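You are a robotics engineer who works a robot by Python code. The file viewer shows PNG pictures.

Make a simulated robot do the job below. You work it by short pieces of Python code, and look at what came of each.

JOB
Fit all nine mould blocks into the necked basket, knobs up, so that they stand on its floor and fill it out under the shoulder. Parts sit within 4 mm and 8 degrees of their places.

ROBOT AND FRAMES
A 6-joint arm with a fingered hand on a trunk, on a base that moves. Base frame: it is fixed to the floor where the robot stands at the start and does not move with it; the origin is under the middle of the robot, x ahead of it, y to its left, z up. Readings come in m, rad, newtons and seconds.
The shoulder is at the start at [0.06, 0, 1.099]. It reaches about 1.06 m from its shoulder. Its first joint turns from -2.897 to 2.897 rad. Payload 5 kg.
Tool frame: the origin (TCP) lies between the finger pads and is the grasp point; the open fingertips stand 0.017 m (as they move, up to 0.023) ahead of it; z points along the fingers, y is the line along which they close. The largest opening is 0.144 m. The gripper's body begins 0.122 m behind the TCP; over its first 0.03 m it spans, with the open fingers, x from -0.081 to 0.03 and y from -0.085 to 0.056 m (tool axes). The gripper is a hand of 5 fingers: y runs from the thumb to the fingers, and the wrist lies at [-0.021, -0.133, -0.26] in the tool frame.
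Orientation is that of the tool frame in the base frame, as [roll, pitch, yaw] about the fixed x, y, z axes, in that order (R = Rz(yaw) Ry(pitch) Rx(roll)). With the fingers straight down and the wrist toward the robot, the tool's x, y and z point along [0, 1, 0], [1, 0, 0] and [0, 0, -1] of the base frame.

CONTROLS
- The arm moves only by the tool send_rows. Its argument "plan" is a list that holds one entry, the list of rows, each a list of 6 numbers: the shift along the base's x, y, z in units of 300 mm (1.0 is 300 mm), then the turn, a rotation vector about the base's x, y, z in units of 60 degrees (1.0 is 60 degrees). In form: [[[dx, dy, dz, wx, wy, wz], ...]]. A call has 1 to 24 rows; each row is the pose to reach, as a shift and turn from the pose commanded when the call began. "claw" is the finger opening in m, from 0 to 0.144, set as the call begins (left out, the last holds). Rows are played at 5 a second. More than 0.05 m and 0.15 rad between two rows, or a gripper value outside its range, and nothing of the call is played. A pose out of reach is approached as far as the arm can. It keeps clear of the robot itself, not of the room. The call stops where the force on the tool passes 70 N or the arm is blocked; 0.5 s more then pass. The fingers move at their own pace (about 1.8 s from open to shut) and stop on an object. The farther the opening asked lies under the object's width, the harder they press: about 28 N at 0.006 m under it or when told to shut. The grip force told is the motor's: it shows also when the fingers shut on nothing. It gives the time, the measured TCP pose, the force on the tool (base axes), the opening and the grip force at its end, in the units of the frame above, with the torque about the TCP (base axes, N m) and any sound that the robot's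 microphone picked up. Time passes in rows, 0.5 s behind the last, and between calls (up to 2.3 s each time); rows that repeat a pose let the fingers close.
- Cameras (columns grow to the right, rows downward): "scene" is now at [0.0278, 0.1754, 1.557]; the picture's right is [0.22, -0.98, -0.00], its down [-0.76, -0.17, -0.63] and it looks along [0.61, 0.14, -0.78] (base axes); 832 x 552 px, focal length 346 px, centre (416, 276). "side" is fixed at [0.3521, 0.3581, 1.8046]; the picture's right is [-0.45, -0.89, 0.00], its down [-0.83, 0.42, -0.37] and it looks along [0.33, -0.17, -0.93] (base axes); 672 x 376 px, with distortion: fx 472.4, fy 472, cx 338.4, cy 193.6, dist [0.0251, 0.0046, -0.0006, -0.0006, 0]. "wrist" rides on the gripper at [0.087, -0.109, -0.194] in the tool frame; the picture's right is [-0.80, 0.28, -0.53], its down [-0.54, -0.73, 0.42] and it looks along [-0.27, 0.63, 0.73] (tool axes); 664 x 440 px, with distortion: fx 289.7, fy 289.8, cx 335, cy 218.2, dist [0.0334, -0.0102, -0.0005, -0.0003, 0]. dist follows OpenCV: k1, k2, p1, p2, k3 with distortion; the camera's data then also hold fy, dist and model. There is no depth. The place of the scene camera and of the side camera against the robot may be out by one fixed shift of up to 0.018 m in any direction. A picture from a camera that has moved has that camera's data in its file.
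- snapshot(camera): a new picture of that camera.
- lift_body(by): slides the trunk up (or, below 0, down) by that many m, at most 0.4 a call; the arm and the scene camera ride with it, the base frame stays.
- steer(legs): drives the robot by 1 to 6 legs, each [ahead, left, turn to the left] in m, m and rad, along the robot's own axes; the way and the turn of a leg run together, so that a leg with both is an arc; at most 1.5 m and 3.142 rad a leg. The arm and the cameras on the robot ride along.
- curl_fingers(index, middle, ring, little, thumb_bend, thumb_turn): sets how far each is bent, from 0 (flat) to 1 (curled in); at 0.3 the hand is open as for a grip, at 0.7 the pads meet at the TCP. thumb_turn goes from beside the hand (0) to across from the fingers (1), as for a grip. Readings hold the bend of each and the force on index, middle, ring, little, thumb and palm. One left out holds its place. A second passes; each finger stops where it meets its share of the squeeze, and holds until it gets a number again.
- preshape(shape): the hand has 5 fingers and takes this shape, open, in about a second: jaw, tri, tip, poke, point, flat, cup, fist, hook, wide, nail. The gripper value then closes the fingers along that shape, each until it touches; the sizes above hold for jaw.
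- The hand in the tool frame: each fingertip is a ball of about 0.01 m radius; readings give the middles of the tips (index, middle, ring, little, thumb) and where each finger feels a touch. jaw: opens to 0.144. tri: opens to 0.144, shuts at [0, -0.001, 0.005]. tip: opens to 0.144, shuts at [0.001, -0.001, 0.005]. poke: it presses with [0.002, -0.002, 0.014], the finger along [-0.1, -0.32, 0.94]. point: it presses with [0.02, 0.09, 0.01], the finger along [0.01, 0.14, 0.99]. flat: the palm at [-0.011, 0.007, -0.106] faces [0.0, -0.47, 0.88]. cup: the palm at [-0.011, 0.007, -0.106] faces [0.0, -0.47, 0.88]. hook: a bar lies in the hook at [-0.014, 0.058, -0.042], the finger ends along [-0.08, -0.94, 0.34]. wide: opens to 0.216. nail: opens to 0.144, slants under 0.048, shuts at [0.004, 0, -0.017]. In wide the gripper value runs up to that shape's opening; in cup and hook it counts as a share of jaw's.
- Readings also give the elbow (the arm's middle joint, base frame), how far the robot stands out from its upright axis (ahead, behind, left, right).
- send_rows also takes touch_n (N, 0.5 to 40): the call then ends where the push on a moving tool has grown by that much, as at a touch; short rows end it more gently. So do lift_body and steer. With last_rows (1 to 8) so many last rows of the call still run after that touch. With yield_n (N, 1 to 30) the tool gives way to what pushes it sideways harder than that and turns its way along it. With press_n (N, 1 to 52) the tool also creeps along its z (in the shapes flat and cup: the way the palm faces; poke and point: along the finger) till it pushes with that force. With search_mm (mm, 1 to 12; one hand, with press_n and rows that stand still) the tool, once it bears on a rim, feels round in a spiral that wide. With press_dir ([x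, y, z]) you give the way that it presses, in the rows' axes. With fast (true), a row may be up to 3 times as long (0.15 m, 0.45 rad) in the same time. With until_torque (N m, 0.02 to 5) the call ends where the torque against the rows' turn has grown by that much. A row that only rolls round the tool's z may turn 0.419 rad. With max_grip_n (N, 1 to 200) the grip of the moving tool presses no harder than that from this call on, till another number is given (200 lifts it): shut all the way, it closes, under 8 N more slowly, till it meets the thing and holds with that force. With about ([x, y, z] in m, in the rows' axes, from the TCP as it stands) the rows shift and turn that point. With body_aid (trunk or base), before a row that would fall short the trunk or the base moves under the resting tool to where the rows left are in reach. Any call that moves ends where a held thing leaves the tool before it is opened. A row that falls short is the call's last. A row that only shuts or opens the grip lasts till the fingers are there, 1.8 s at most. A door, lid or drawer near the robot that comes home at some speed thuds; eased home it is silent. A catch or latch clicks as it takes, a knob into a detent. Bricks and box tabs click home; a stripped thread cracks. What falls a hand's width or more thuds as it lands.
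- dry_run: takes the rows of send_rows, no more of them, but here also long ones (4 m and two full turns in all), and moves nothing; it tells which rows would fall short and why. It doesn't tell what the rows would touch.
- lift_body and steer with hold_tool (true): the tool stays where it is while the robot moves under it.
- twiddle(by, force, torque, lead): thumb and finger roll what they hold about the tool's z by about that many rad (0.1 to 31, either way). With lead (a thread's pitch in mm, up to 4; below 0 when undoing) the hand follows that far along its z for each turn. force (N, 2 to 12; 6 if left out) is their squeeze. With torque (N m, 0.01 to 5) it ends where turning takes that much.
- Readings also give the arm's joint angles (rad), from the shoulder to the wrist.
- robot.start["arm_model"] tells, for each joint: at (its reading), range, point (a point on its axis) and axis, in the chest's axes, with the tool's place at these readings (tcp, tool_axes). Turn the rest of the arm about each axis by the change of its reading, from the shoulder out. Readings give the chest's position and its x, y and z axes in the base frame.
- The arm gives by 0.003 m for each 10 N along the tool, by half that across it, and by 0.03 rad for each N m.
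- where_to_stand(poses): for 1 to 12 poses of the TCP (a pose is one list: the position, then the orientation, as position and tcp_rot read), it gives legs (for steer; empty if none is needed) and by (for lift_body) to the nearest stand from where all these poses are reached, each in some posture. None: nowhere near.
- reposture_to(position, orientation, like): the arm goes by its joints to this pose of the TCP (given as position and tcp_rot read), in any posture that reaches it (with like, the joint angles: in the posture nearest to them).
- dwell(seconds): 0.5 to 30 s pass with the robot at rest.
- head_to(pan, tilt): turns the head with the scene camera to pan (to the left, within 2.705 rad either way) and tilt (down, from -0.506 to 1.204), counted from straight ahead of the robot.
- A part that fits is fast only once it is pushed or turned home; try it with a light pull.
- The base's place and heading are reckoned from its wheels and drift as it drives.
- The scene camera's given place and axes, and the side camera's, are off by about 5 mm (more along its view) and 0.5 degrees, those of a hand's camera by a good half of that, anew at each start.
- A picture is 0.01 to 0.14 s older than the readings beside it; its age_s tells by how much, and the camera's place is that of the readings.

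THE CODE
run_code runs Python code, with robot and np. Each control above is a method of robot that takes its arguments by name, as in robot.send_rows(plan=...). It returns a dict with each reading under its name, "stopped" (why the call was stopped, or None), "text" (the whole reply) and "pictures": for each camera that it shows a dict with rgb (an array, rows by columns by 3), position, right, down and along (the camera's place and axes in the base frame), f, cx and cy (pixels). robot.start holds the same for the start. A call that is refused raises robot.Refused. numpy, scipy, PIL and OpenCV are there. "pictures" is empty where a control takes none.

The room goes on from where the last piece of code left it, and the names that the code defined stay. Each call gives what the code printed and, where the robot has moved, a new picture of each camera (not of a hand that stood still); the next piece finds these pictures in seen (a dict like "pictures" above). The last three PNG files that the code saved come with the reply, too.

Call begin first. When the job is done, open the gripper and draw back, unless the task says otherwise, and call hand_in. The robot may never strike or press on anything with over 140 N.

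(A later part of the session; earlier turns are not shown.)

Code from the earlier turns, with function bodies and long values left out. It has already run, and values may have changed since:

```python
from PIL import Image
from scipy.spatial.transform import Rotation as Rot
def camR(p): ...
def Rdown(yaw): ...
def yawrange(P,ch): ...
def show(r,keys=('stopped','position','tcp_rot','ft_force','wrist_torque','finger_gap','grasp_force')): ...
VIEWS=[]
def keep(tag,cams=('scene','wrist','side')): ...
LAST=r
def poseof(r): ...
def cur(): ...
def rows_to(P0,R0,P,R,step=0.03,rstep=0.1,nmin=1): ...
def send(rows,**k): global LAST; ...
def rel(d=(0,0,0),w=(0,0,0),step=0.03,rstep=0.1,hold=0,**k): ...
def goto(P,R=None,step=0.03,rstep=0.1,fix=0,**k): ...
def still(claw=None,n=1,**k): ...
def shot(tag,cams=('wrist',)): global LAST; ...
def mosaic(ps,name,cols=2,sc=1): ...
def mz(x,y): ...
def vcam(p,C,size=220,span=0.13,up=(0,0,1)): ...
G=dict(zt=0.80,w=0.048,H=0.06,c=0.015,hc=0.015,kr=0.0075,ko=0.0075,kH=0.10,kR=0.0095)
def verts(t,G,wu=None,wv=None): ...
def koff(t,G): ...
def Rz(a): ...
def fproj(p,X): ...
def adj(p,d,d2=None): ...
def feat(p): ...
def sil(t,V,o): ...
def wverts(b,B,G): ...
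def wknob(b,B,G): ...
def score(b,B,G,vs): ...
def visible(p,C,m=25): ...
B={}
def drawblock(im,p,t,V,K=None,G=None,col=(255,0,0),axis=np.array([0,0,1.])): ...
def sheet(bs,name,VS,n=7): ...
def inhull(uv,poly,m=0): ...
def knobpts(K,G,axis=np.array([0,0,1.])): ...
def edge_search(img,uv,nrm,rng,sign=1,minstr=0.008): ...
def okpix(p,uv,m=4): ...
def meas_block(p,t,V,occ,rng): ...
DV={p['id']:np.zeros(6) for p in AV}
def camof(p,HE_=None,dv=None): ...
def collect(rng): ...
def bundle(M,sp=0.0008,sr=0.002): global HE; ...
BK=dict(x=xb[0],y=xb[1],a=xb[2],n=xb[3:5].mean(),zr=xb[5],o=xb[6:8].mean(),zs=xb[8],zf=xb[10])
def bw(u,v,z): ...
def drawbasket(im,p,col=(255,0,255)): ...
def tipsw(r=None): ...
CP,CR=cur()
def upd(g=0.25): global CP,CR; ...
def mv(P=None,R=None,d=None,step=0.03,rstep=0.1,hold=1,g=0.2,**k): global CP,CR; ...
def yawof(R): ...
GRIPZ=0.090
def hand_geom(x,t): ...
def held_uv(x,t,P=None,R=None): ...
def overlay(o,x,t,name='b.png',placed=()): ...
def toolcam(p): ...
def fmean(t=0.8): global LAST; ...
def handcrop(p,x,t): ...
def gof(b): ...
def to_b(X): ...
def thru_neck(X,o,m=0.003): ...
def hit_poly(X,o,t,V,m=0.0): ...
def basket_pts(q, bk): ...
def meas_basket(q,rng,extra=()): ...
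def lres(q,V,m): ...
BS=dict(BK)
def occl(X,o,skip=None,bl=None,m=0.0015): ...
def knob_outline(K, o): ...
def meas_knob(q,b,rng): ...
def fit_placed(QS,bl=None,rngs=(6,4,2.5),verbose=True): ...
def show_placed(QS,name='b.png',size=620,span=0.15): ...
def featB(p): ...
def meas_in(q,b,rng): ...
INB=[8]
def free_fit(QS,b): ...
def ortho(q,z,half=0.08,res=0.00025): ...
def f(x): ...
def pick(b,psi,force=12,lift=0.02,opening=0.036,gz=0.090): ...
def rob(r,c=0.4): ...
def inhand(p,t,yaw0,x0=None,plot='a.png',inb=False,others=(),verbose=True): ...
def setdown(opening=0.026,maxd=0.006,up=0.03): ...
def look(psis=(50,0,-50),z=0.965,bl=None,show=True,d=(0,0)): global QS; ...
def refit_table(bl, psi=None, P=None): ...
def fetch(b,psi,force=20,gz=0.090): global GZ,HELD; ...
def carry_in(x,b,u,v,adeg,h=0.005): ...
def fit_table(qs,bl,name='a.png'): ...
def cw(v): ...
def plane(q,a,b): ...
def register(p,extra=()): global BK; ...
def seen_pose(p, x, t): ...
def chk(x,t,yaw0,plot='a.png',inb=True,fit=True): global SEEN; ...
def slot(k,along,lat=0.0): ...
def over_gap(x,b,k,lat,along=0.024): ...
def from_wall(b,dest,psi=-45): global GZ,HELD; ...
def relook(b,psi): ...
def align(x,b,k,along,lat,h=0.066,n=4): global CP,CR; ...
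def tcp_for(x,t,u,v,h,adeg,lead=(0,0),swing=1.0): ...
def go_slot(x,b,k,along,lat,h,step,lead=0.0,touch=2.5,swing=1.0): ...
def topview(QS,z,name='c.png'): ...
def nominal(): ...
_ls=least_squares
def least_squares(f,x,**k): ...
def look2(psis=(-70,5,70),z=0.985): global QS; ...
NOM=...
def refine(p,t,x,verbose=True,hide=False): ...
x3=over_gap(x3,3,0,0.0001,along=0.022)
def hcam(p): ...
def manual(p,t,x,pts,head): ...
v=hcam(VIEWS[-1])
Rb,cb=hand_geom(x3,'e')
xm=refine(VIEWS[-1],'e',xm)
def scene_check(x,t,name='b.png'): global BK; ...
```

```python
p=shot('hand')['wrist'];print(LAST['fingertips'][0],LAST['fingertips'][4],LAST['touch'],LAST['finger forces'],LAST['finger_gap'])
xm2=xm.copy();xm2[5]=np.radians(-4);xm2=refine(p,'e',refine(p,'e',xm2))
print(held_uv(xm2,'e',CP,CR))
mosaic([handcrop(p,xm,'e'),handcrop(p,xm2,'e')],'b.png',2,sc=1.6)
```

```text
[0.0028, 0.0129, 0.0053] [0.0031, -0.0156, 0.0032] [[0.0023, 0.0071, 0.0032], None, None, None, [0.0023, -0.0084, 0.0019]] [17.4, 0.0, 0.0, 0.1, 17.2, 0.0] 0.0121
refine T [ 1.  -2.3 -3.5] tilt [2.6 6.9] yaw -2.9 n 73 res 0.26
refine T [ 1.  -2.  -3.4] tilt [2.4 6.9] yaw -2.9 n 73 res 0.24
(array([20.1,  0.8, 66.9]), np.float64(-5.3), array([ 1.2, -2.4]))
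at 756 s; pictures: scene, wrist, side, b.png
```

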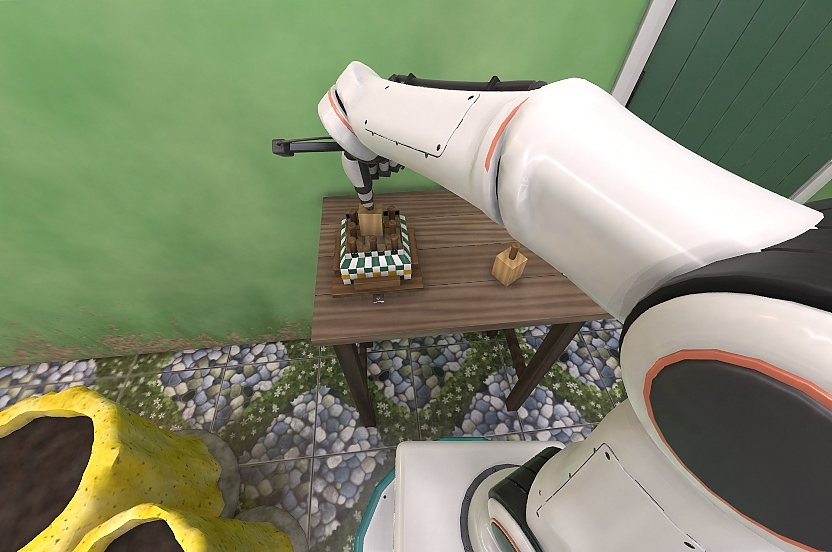

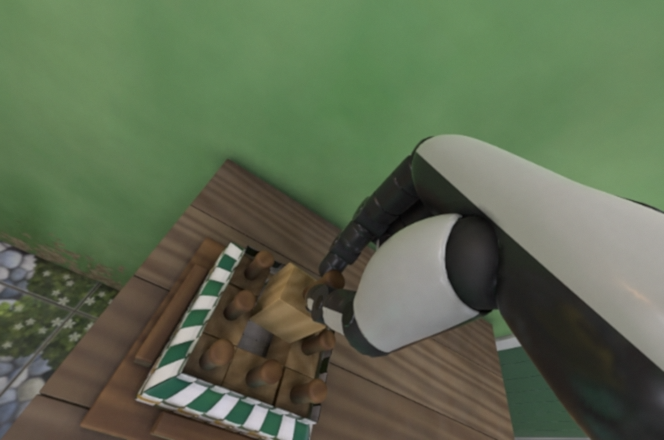

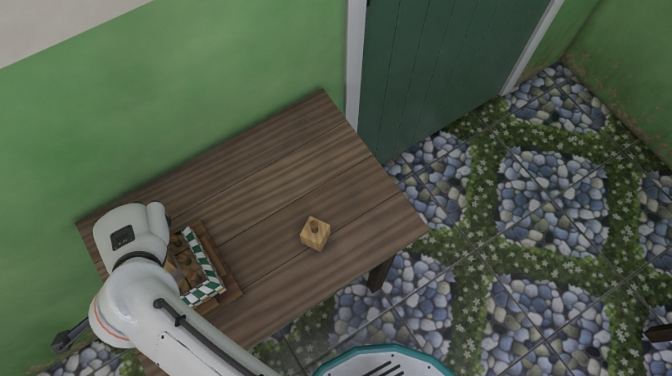

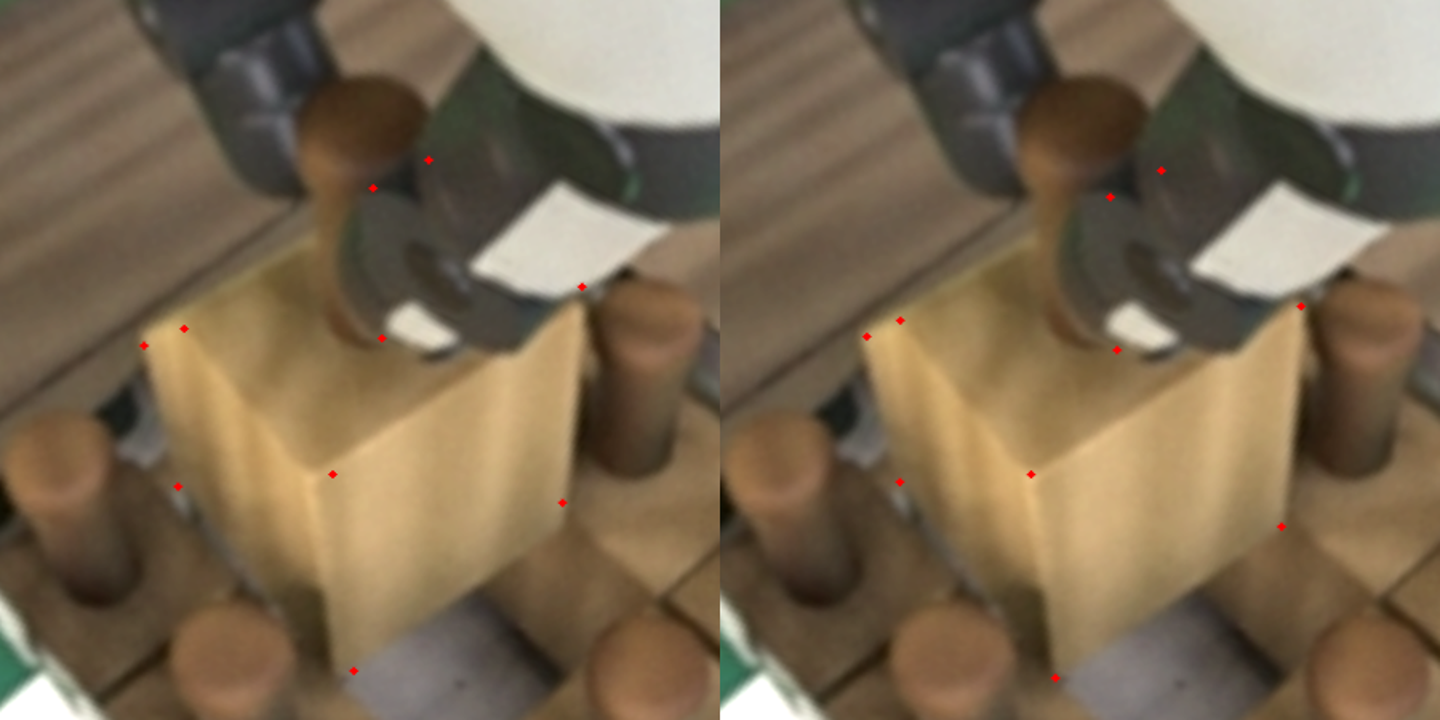

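```python
mv(d=(0,0,0.06),step=0.008,touch_n=3)
mv((0.75,0.40,CP[2]),step=0.02)
P,R=tcp_for(xm2,'e',0,0,0,0);off=P-bw(0,0,BK['zf'])
mv(np.array([0.75,0.385,G['zt']+0.007])+off,R,step=0.01,rstep=0.03,touch_n=3)
setdown(0.034,0.012,0.06)
B[3]=np.array([0.75,0.385,BK['a']]);relook(3,6)
x3=fetch(3,np.degrees(B[3][2]))
```

```text
STOP stopped in row 18: the force on the tool changed by as much as was asked; the commanded pose now lies on the row's line, as far along as the tool got
down 0.0086 [0.7431, 0.3821, 0.8994] [-1.0, 0.2, -0.3]
open 0.0364 [-0.3, -0.5, 0.1] [0.0, 0.0, 0.1, 0.0, 0.1, 0.0]
table 3 [0.7524 0.3844] 9.6
grip [0.7476, 0.3825, 0.9038] 0.0108 20.2 [0.0028 0.0126 0.0063] [-0.0001 -0.0189  0.0041] [0.2, 0.5, -0.1]
lifted 0.0106 19.4 [0.0028 0.0126 0.0063] [-0.0001 -0.0189  0.0041] [0.7, 0.1, -1.7]
inhand T [-1.2  1.1 -5.7] tilt [ 0.2 -3.1] yaw -0.5 (exp 0.0 ) n 62 29 res 0.17 sd [0.1 0.2 0.3]
at 789 s; pictures: scene, wrist, side, b.png, c.png
```

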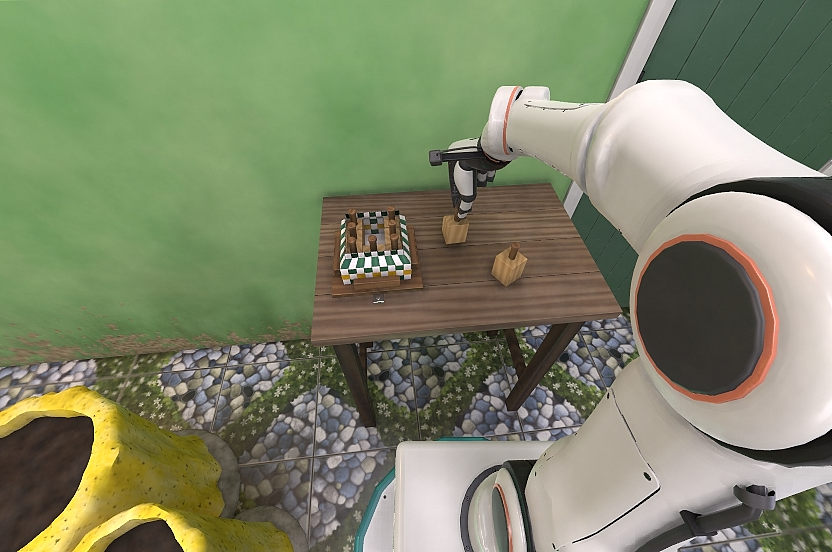

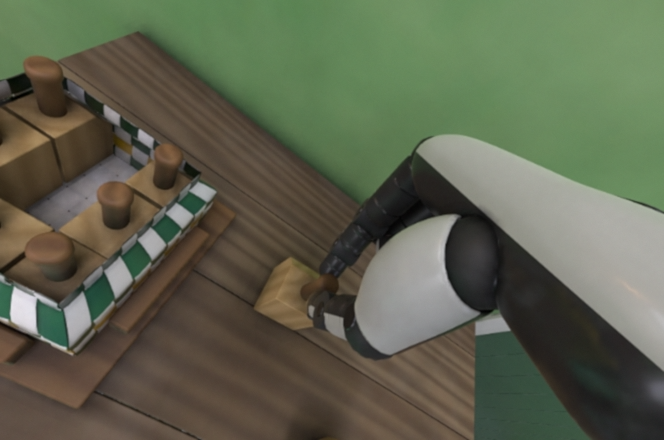

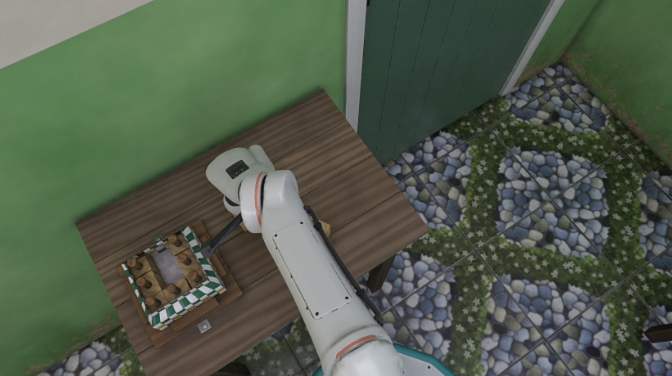

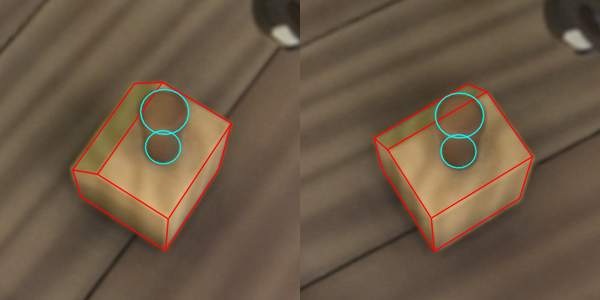

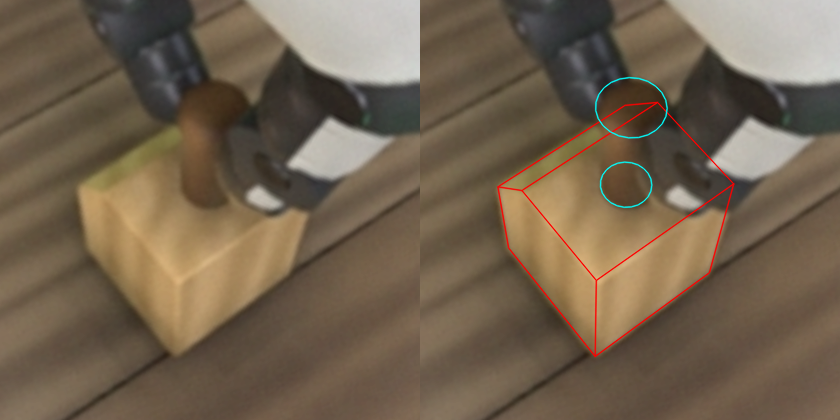

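```python
_inh=inhand
def inhand(p,t,yaw0,x0=None,plot='a.png',inb=False,others=(),verbose=True):
    x=_inh(p,t,yaw0,x0,plot,inb,others,verbose)
    if inb and REF: x=refine(p,t,x,verbose)
    return x
REF=True
x3=over_gap(x3,3,0,0.0001,along=0.022)
x3=align(x3,3,0,0.022,0.0001,h=0.066,n=4)
scene_check(x3,'e')
```

```text
inhand T [-0.9  1.4 -5.8] tilt [ 0.3 -4.5] yaw -4.2 (exp -0.5 ) n 43 29 res 0.22 sd [0.1 0.2 0.3]
refine T [-1.   1.3 -5.8] tilt [ 0.2 -4.4] yaw -4.4 n 76 res 0.14
  read (array([ 23.8,   2.1, 117.8]), np.float64(-3.7), array([-1.3, -0.5])) cmd [ 24.1   0.4 119.6] seen (array([ 23.3,   1.3, 118.9]), np.float64(-3.7), array([-1.4, -0.6])) 26 F [-0.6, -0.3, -0.6]
inhand T [-1.   1.2 -5.8] tilt [-0.8 -4.4] yaw -3.2 (exp -0.5 ) n 46 28 res 0.21 sd [0.1 0.2 0.3]
refine T [-1.   1.3 -5.8] tilt [-0.6 -4.4] yaw -3.6 n 63 res 0.18
  read (array([22.4, -0.3, 67.4]), np.float64(0.8), array([-0.1,  0.3])) cmd [22.2 -0.9 67. ] seen (array([22.5, -0.9, 67.6]), np.float64(0.8), array([-0.1,  0.3])) 13 F [-0.6, 0.1, -1.2]
inhand T [-1.   1.1 -5.8] tilt [-1.3 -4.4] yaw -2.9 (exp -3.6 ) n 34 28 res 0.33 sd [0.2 0.2 0.5]
refine T [-1.   1.2 -5.8] tilt [-0.5 -4.5] yaw -3.3 n 61 res 0.2
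  read (array([21.9,  0.2, 66.1]), np.float64(0.2), array([-0. ,  0.5])) cmd [22.   0.3 66.1] seen (array([22.1,  0.6, 65.1]), np.float64(0.3), array([0.1, 0.6])) 9 F [-0.1, 0.5, -1.2]
   err [0.2 0.4] 0.3 [-0.   0.5]
32 [-0.2922 -0.0361 -0.095   0.1465 -0.916  -0.0153]
at 799 s; pictures: scene, wrist, side, a.png, b.png
```

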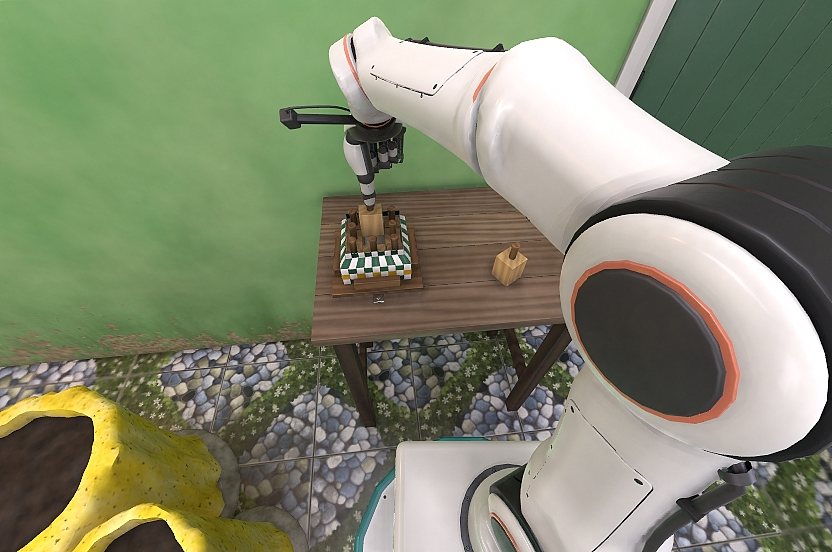

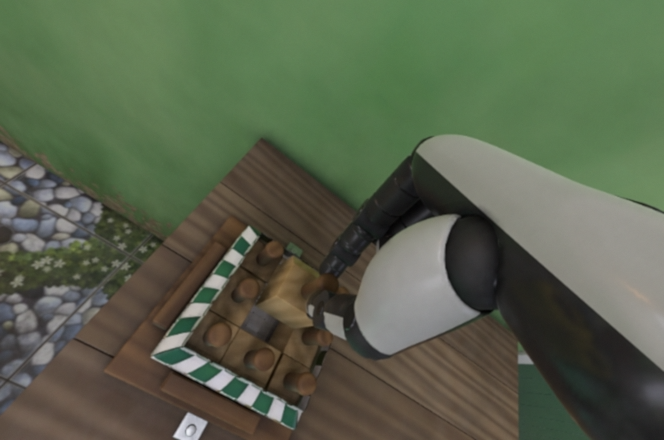

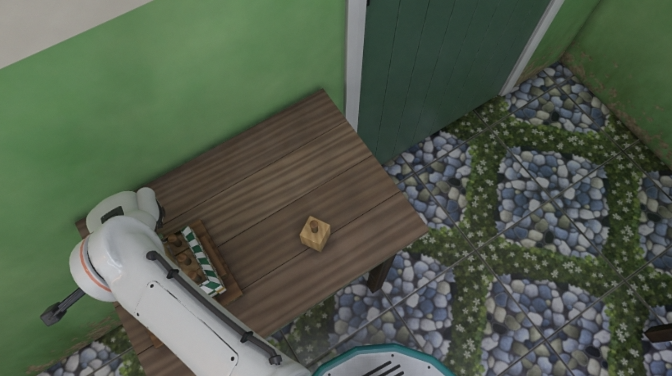

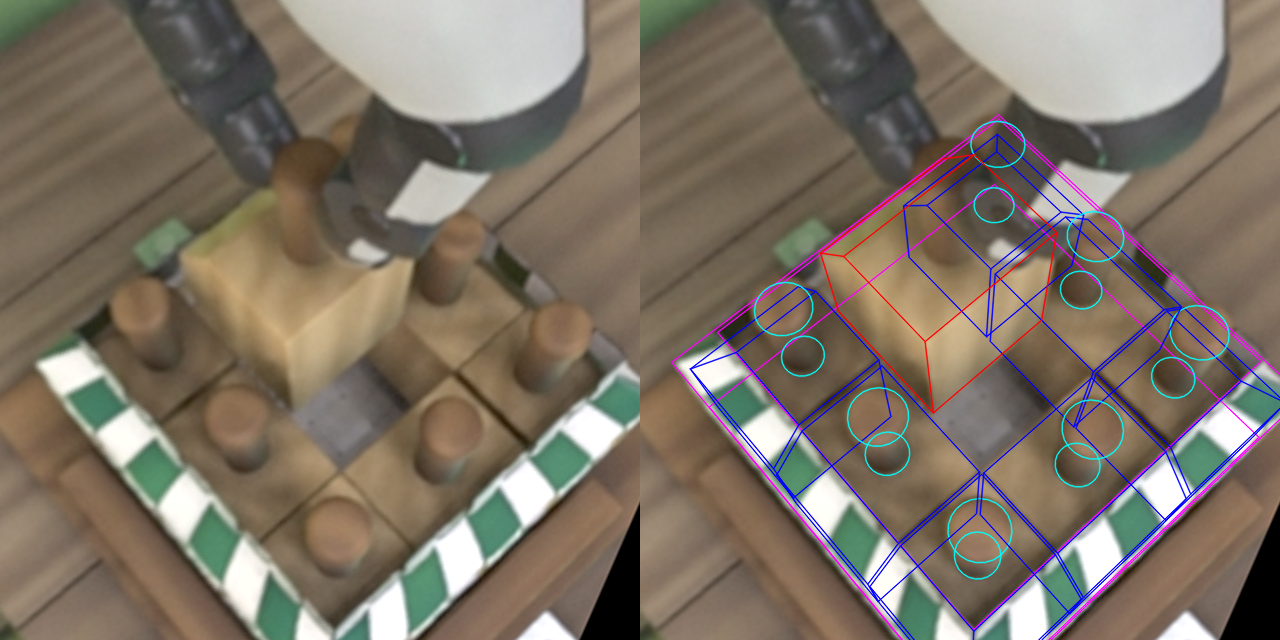

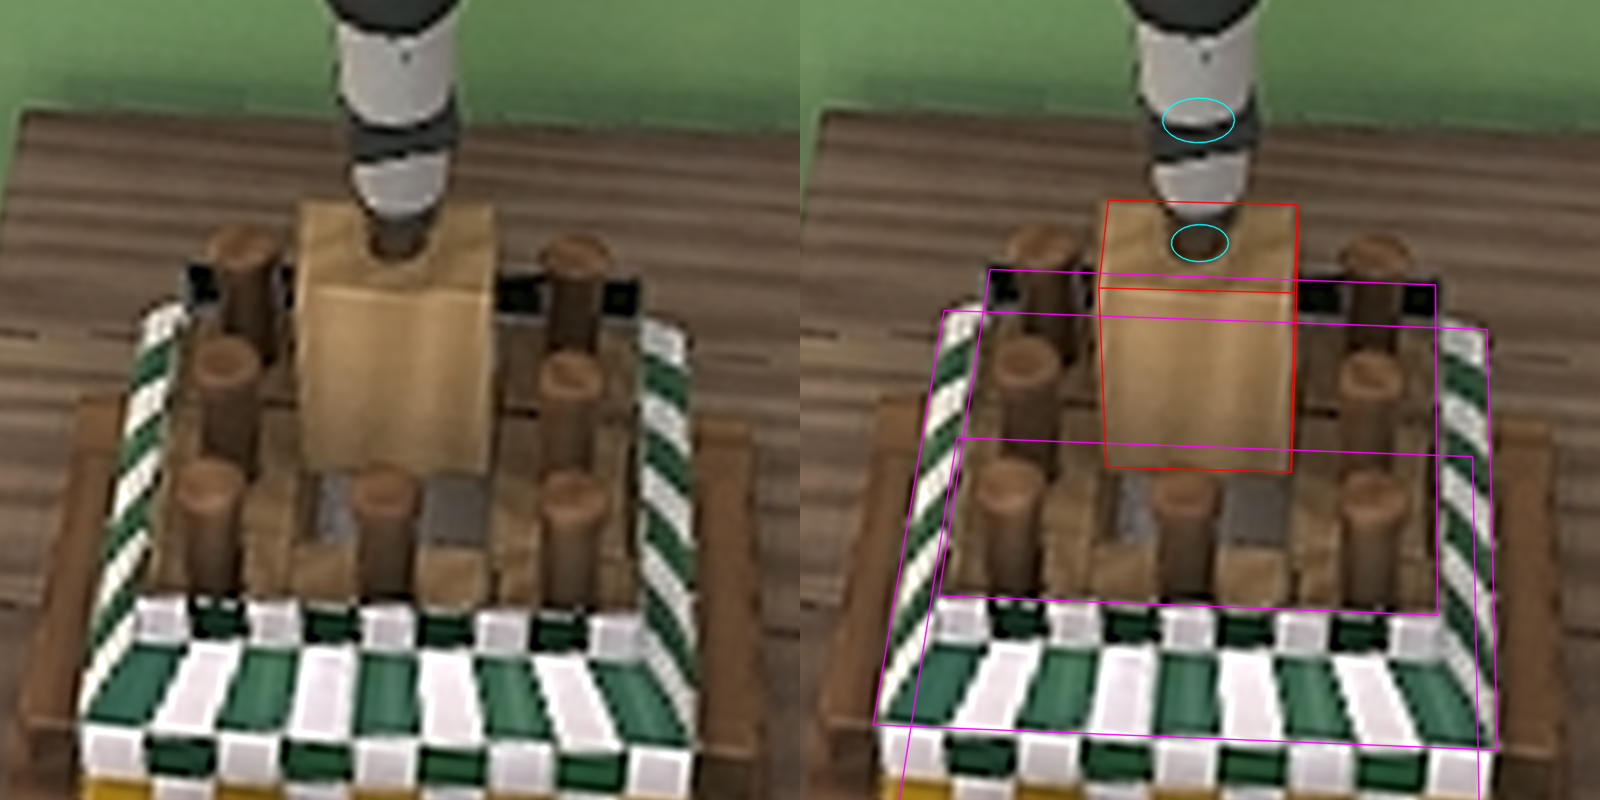

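```python
x3=align(x3,3,0,0.022,-0.0002,h=0.066,n=3)
ok=go_slot(x3,3,0,0.022,-0.0002,0.052,0.0015) and go_slot(x3,3,0,0.022,0,0.004,0.003,touch=3,swing=0.3)
PRI=(0,x3[5]);xb_=chk(x3,'e',0);PRI=None
```

```text
inhand T [-1.1  1.1 -5.7] tilt [-0.7 -4.5] yaw -3.0 (exp -3.3 ) n 45 26 res 0.21 sd [0.1 0.2 0.4]
refine T [-1.1  1.2 -5.7] tilt [-0.3 -4.5] yaw -3.6 n 56 res 0.19
  read (array([22.2, -0.7, 66.2]), np.float64(-0.1), array([-0.1,  0.4])) cmd [22.1 -0.2 66.2] seen (array([21.6, -0.3, 66.6]), np.float64(-0.0), array([-0. ,  0.4])) 12 F [-1.1, -0.6, -0.3]
   err [-0.1  0. ] -0.2 [-0.1  0.3]
  at (array([22.3, -0.1, 52.5]), np.float64(-0.1), array([-0.1,  0.4])) [-0.7, 1.1, -1.3]
  at (array([22.8, -1.3,  3.3]), np.float64(-0.1), array([0. , 0.5])) [-0.5, -0.1, -1.2]
inhand T [-1.   1.1 -5.7] tilt [ 0.  -4.6] yaw -3.5 (exp 0 ) n 22 28 res 0.19 sd [0.  0.2 0.2]
refine T [-1.1  1.1 -5.7] tilt [-0.2 -2.4] yaw -3.6 n 30 res 0.18
  read (array([19.7, -1.2,  3.5]), np.float64(-0.2), array([2.1, 0.3])) cmd [18.8 -0.6  3.7] seen (array([18.4, -0.5,  4.4]), np.float64(-0.1), array([2.1, 0.4])) 10 F [0.8, -0.4, -0.9]
at 807 s; pictures: scene, wrist, side, a.png
```

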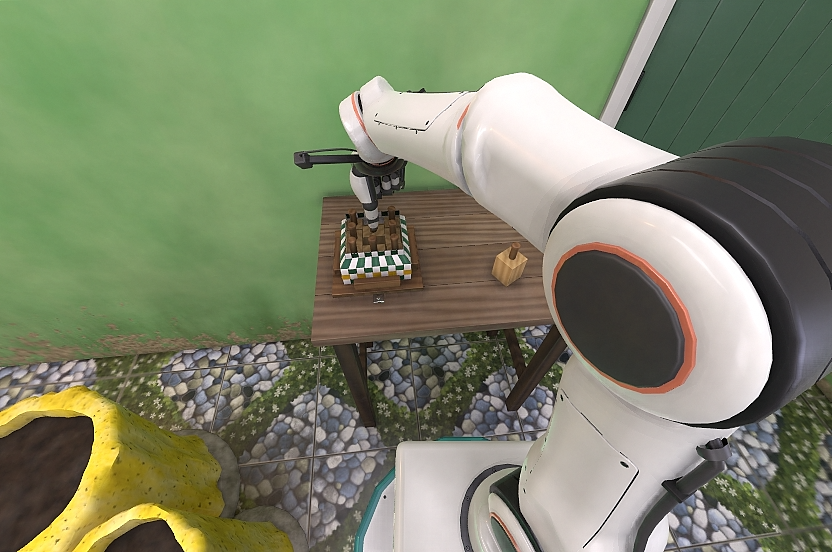

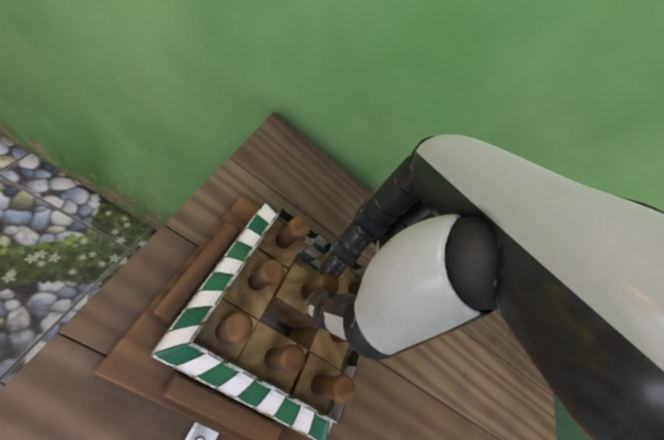

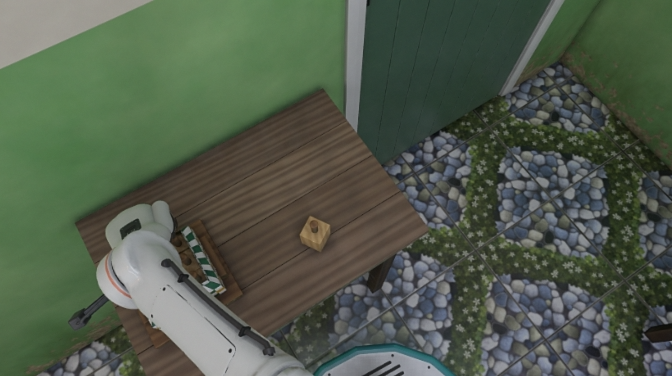

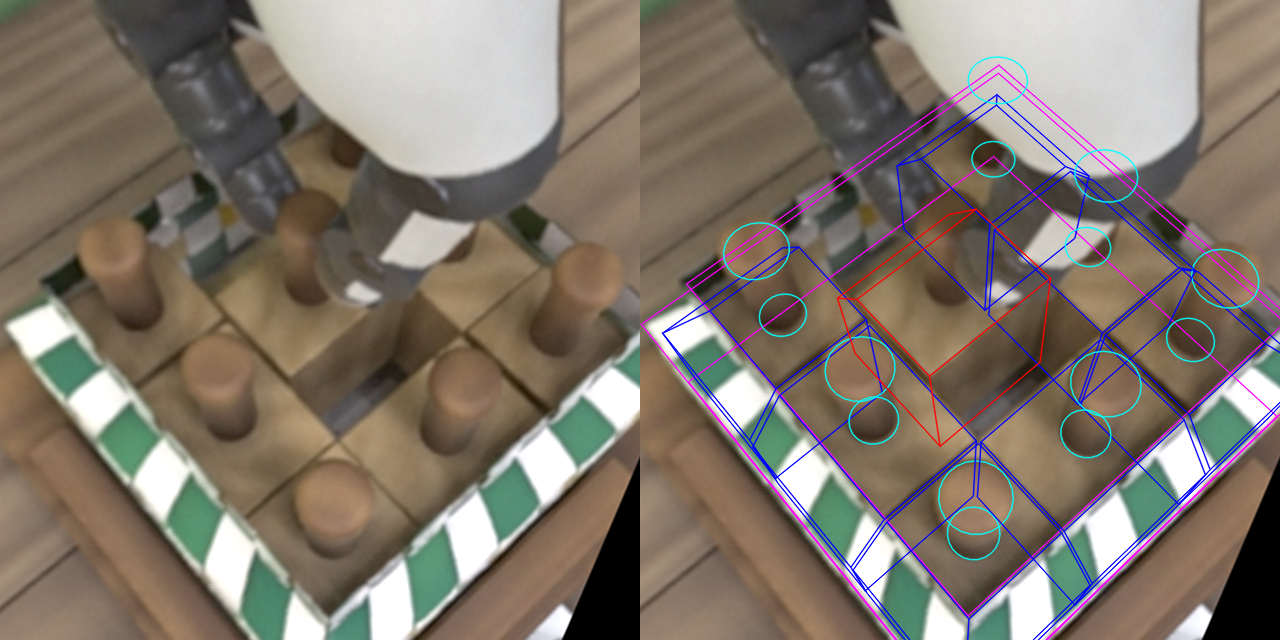

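```python
REF=False;x3[3]=0
ok=go_slot(x3,3,0,0.044,0,0.0025,0.002,1.5,touch=3.5)
PRI=(0,x3[5]);xb_=chk(x3,'e',0,None);x3[4]=xb_[4];x3[0]=xb_[0]
ok=ok and go_slot(x3,3,0,0.051,0,0.0018,0.001,2.5,touch=4)
xb_=chk(x3,'e',0,'b.png')
ok=ok and go_slot(x3,3,0,0.0528,0,0.0012,0.0007,2.5,touch=4)
xb_=chk(x3,'e',0);PRI=None
```

```text
at (array([42.5, -1. ,  3.1]), np.float64(-0.0), array([-1.2,  0. ])) [0.4, -0.5, -1.4]
inhand T [-0.8  1.1 -5.3] tilt [ 0.  -4.6] yaw -3.7 (exp 0 ) n 21 27 res 0.33 sd [0.  0.2 0.2]
  read (array([42.9, -1. ,  3.6]), np.float64(-0.1), array([-1.3,  0. ])) cmd [44.1 -0.2  3. ] seen (array([43.6,  0.1,  3.6]), np.float64(-0.1), array([-1.4, -0.1])) 28 F [1.1, 0.0, -0.7]
  at (array([50.7, -0.5,  1.4]), np.float64(0.0), array([-2.5,  0.4])) [-0.1, 0.7, -0.1]
inhand T [-1.   1.1 -5.8] tilt [ 0. -4.] yaw -3.6 (exp 0 ) n 12 26 res 0.22 sd [0.  0.2 0.2]
  read (array([49.5, -0.6,  1.2]), np.float64(-0.0), array([-1.9,  0.3])) cmd [49.8 -0.2  1.5] seen (array([49.2, -0.1,  2.4]), np.float64(-0.1), array([-1.9,  0.2])) 29 F [0.5, -0.4, -0.1]
  at (array([51.7, -0.1,  0.3]), np.float64(-0.1), array([-2.4, -0.2])) [-0.3, 0.1, -0.1]
inhand T [-1.1  0.9 -5.8] tilt [-0.  -3.3] yaw -3.6 (exp 0 ) n 13 27 res 0.22 sd [0.  0.2 0.2]
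  read (array([49.3, -0.5,  0.1]), np.float64(-0.1), array([-1.1, -0.1])) cmd [50.3 -0.4  0.8] seen (array([50.2, -0.3,  1.6]), np.float64(0.1), array([-1.1, -0.1])) 26 F [-2.0, 0.0, 0.6]
at 813 s; pictures: scene, wrist, side, b.png, a.png
```

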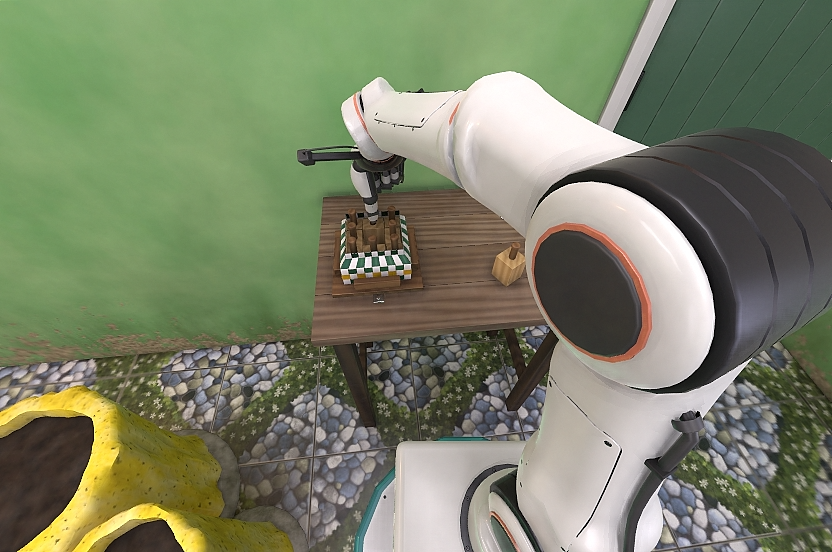

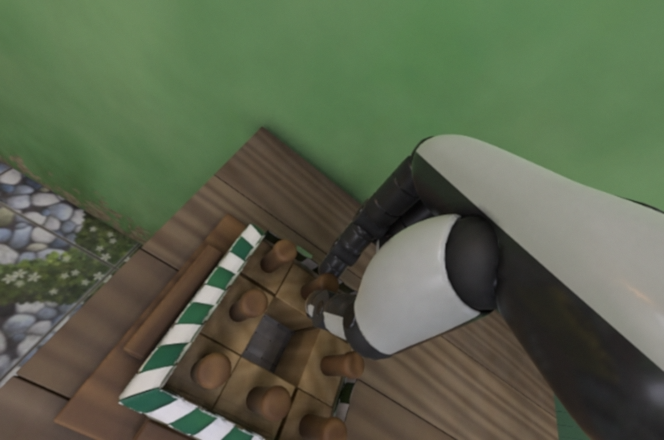

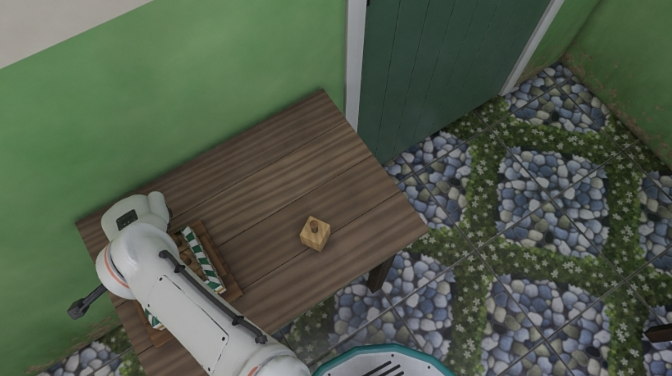

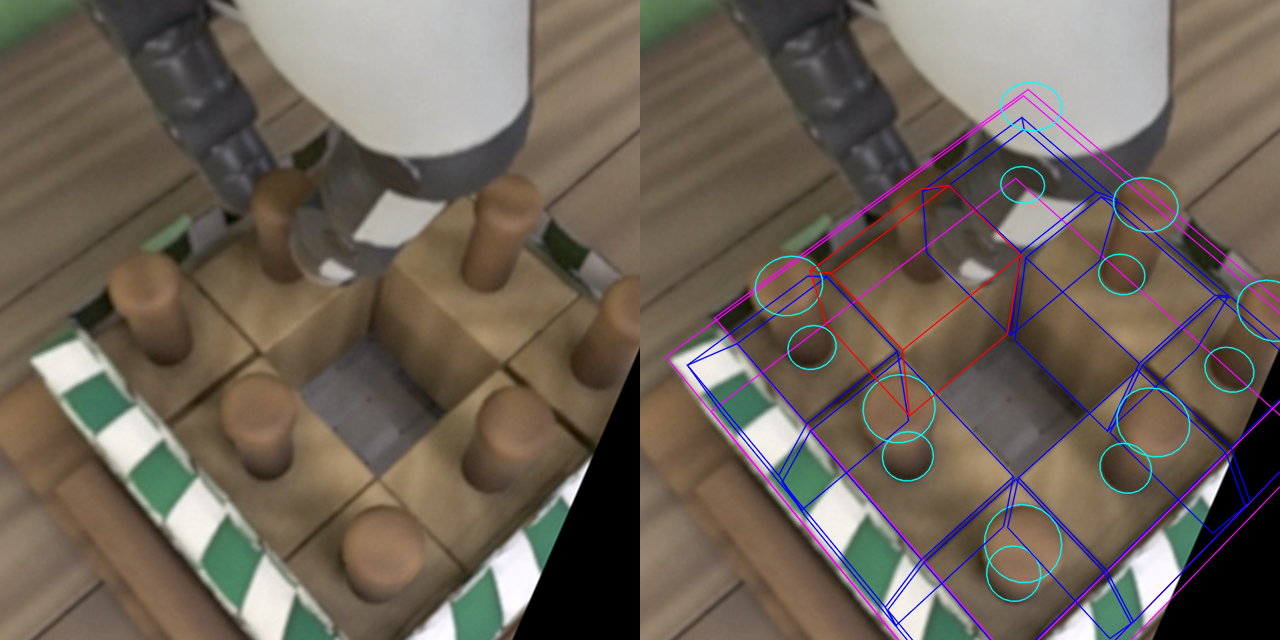

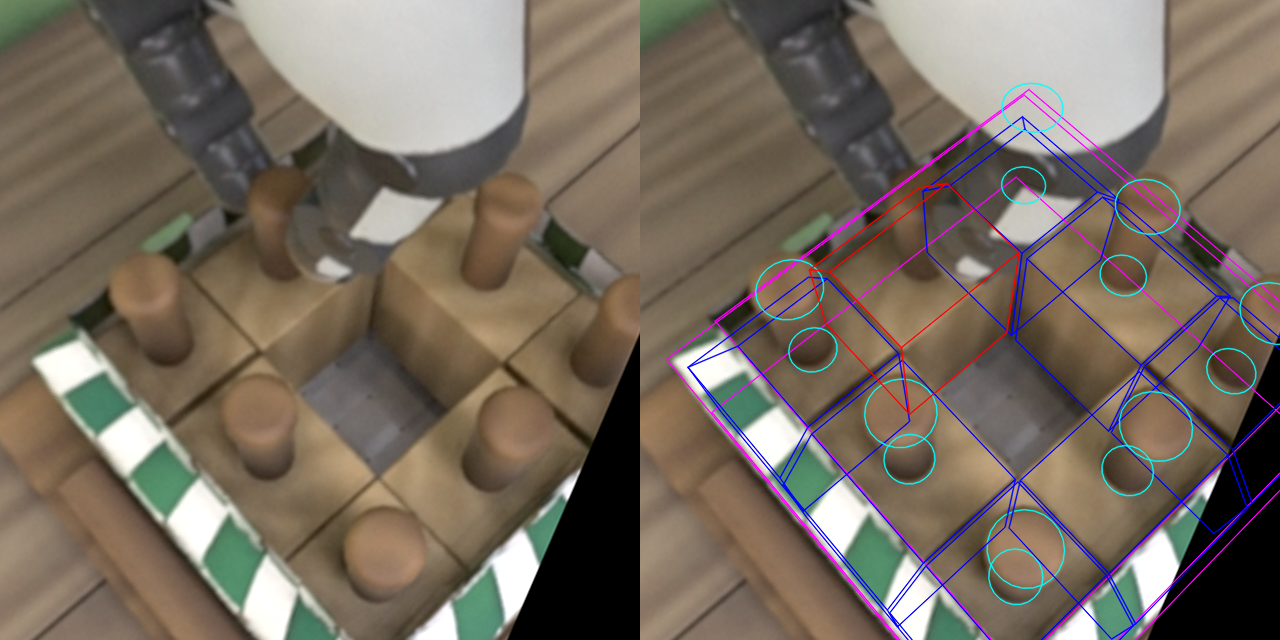

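```python
ok=go_slot(x3,3,0,0.0536,0,0.001,0.0007,2.5,touch=4)
setdown(maxd=0.002)
INB.append(3);NOM[3]=(48.8,0,0);nominal()
look2((70,5,-70))
```

```text
at (array([52.6,  1.4,  2.2]), np.float64(-0.1), array([-2.4, -0.2])) [-0.8, -0.5, -0.6]
STOP stopped in row 4: the force on the tool changed by as much as was asked; the commanded pose now lies on the row's line, as far along as the tool got
down 0.0001 [0.7421, 0.5765, 0.9175] [0.3, 0.1, 0.9]
open 0.0264 [0.1, -0.4, 0.0] [0.0, 0.0, 0.0, 0.0, 0.0, 0.0]
at 830 s; pictures: scene, wrist, side, c.png
```

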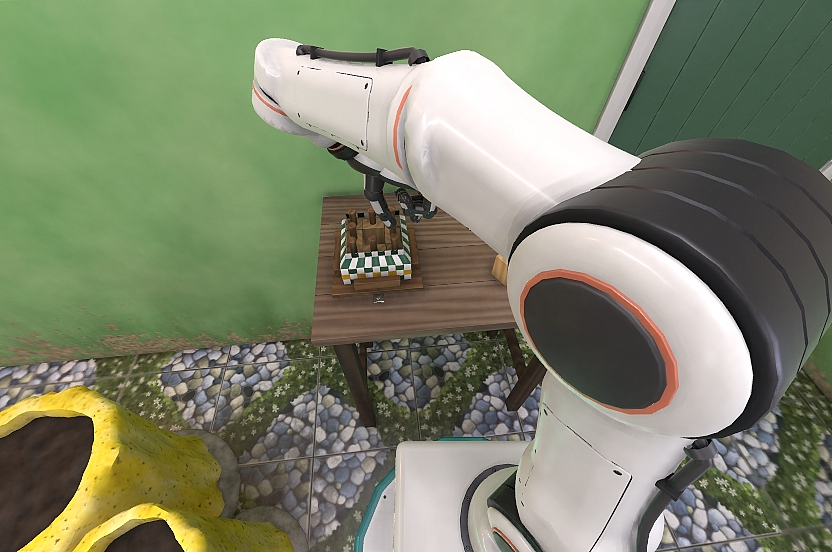

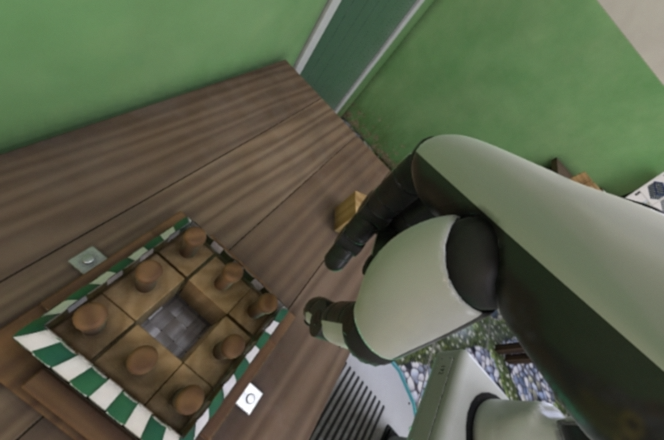

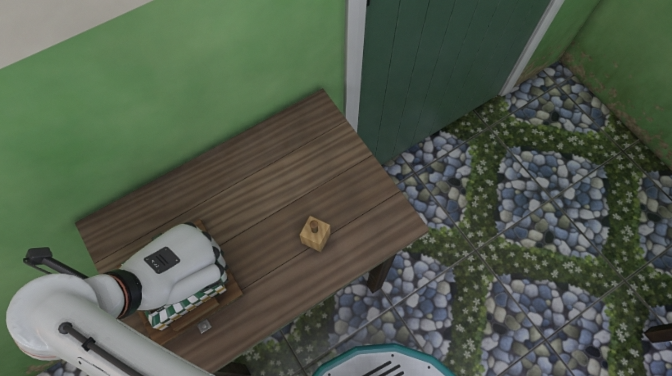

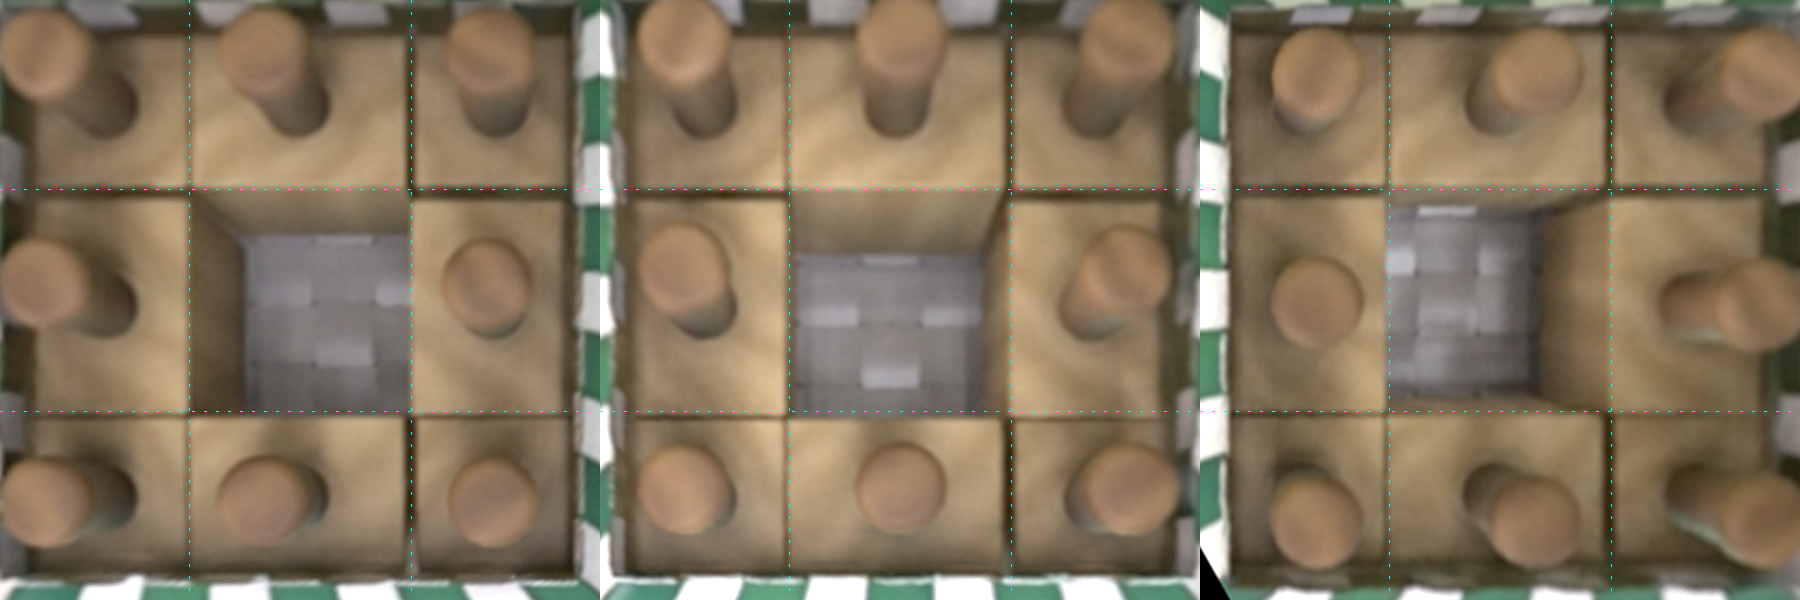

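```python
mv((0.67,0.35,0.985),-30,claw=0.034)
relook(7,10)
psi=np.degrees(B[7][2])+45-360
x7=fetch(7,psi)
```

```text
table 7 [0.6499 0.2711] 308.1
grip [0.6494, 0.2697, 0.9036] 0.0139 20.1 [0.0013 0.0162 0.0046] [ 0.     -0.0163  0.0041] [-0.3, 1.1, -0.3]
lifted 0.014 19.5 [0.0013 0.0162 0.0046] [ 0.0005 -0.015   0.0034] [-0.1, -0.1, -1.6]
inhand T [ 1.5  1.3 -4. ] tilt [-0.5 -2. ] yaw 316.3 (exp 315.0 ) n 60 26 res 0.14 sd [0.1 0.2 0.3]
at 845 s; pictures: scene, wrist, side, b.png, c.png
```

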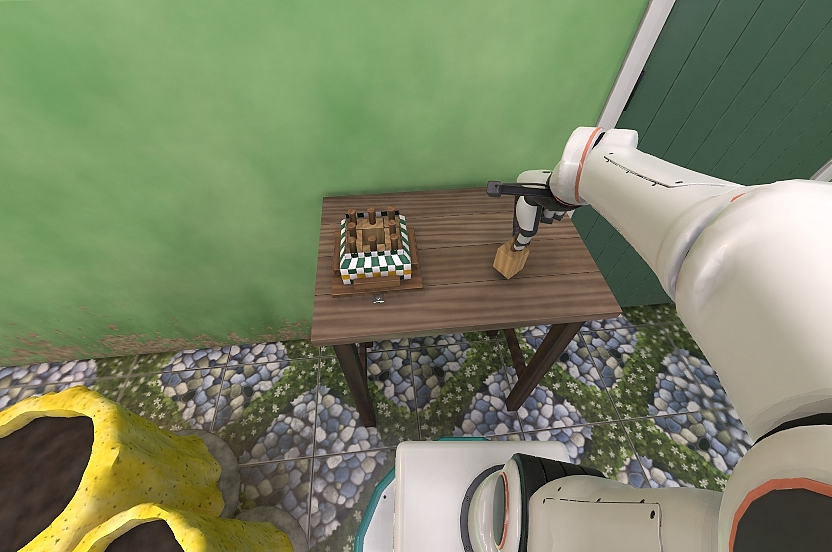

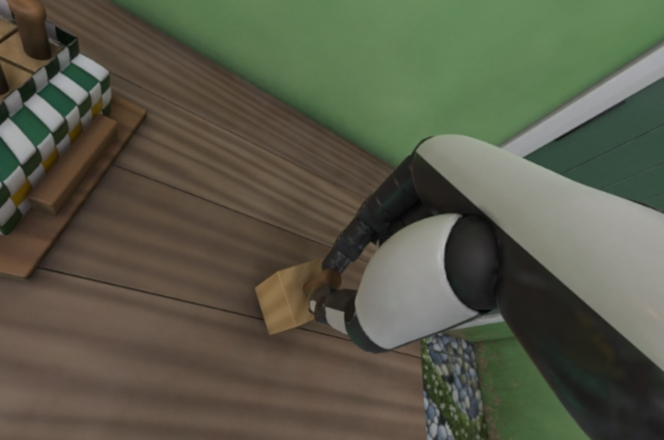

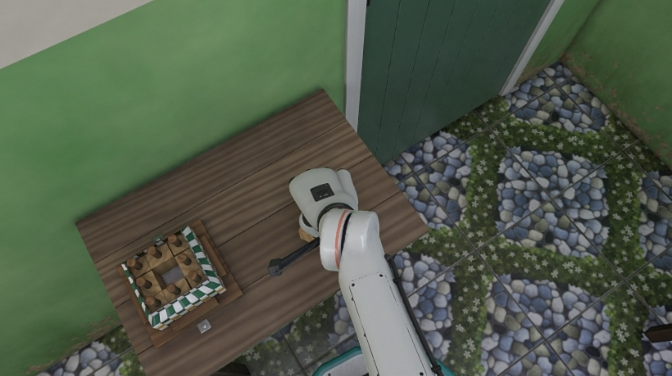

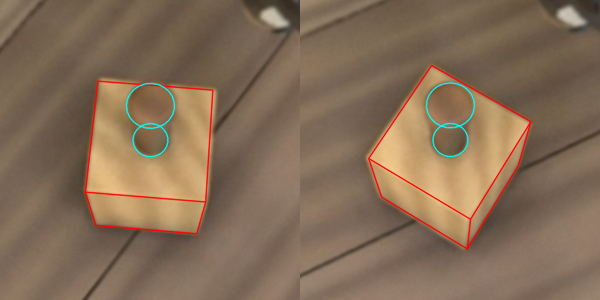

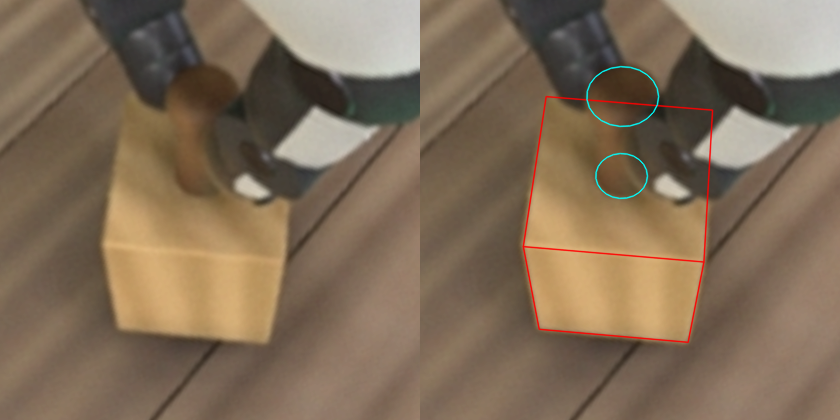

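```python
REF=True
x7=over_gap(x7,7,0,0.0003,along=-0.0005)
print(x7, held_uv(x7,'m'))
```

```text
inhand T [ 2.   1.2 -4.1] tilt [ 0.2 -2.3] yaw 315.7 (exp 316.3 ) n 23 27 res 0.16 sd [0.3 0.3 0.5]
refine T [ 2.1  1.  -3.9] tilt [-0.1 -1.9] yaw 316.7 n 63 res 0.28
  read (array([  0. ,   1.4, 121.1]), np.float64(0.6), array([0.3, 0. ])) cmd [ -0.3   0.9 120.2] seen (array([ -0.6,   2. , 120.8]), np.float64(0.6), array([ 0.3, -0.1])) 81 F [0.1, -0.6, -1.1]
inhand T [ 2.1  1.3 -4.2] tilt [-0.7 -0.1] yaw 308.8 (exp 316.3 ) n 0 27 res 0.27 sd [1.2 2.1 0. ]
refine T [ 2.   1.3 -4.2] tilt [ 0.2 -1.4] yaw 316.7 n 36 res 0.2
  read (array([-3. ,  0.7, 66.5]), np.float64(0.0), array([0.5, 0.1])) cmd [-2.   0.4 66.7] seen (array([-2.8,  0.8, 67.4]), np.float64(0.1), array([0.4, 0.1])) 82 F [0.5, 0.5, -1.0]
[ 0.002   0.0013 -0.0042  0.0033 -0.0242  5.5271] (array([-3. ,  0.7, 66.5]), np.float64(0.0), array([0.5, 0.1]))
at 855 s; pictures: scene, wrist, side, a.png
```

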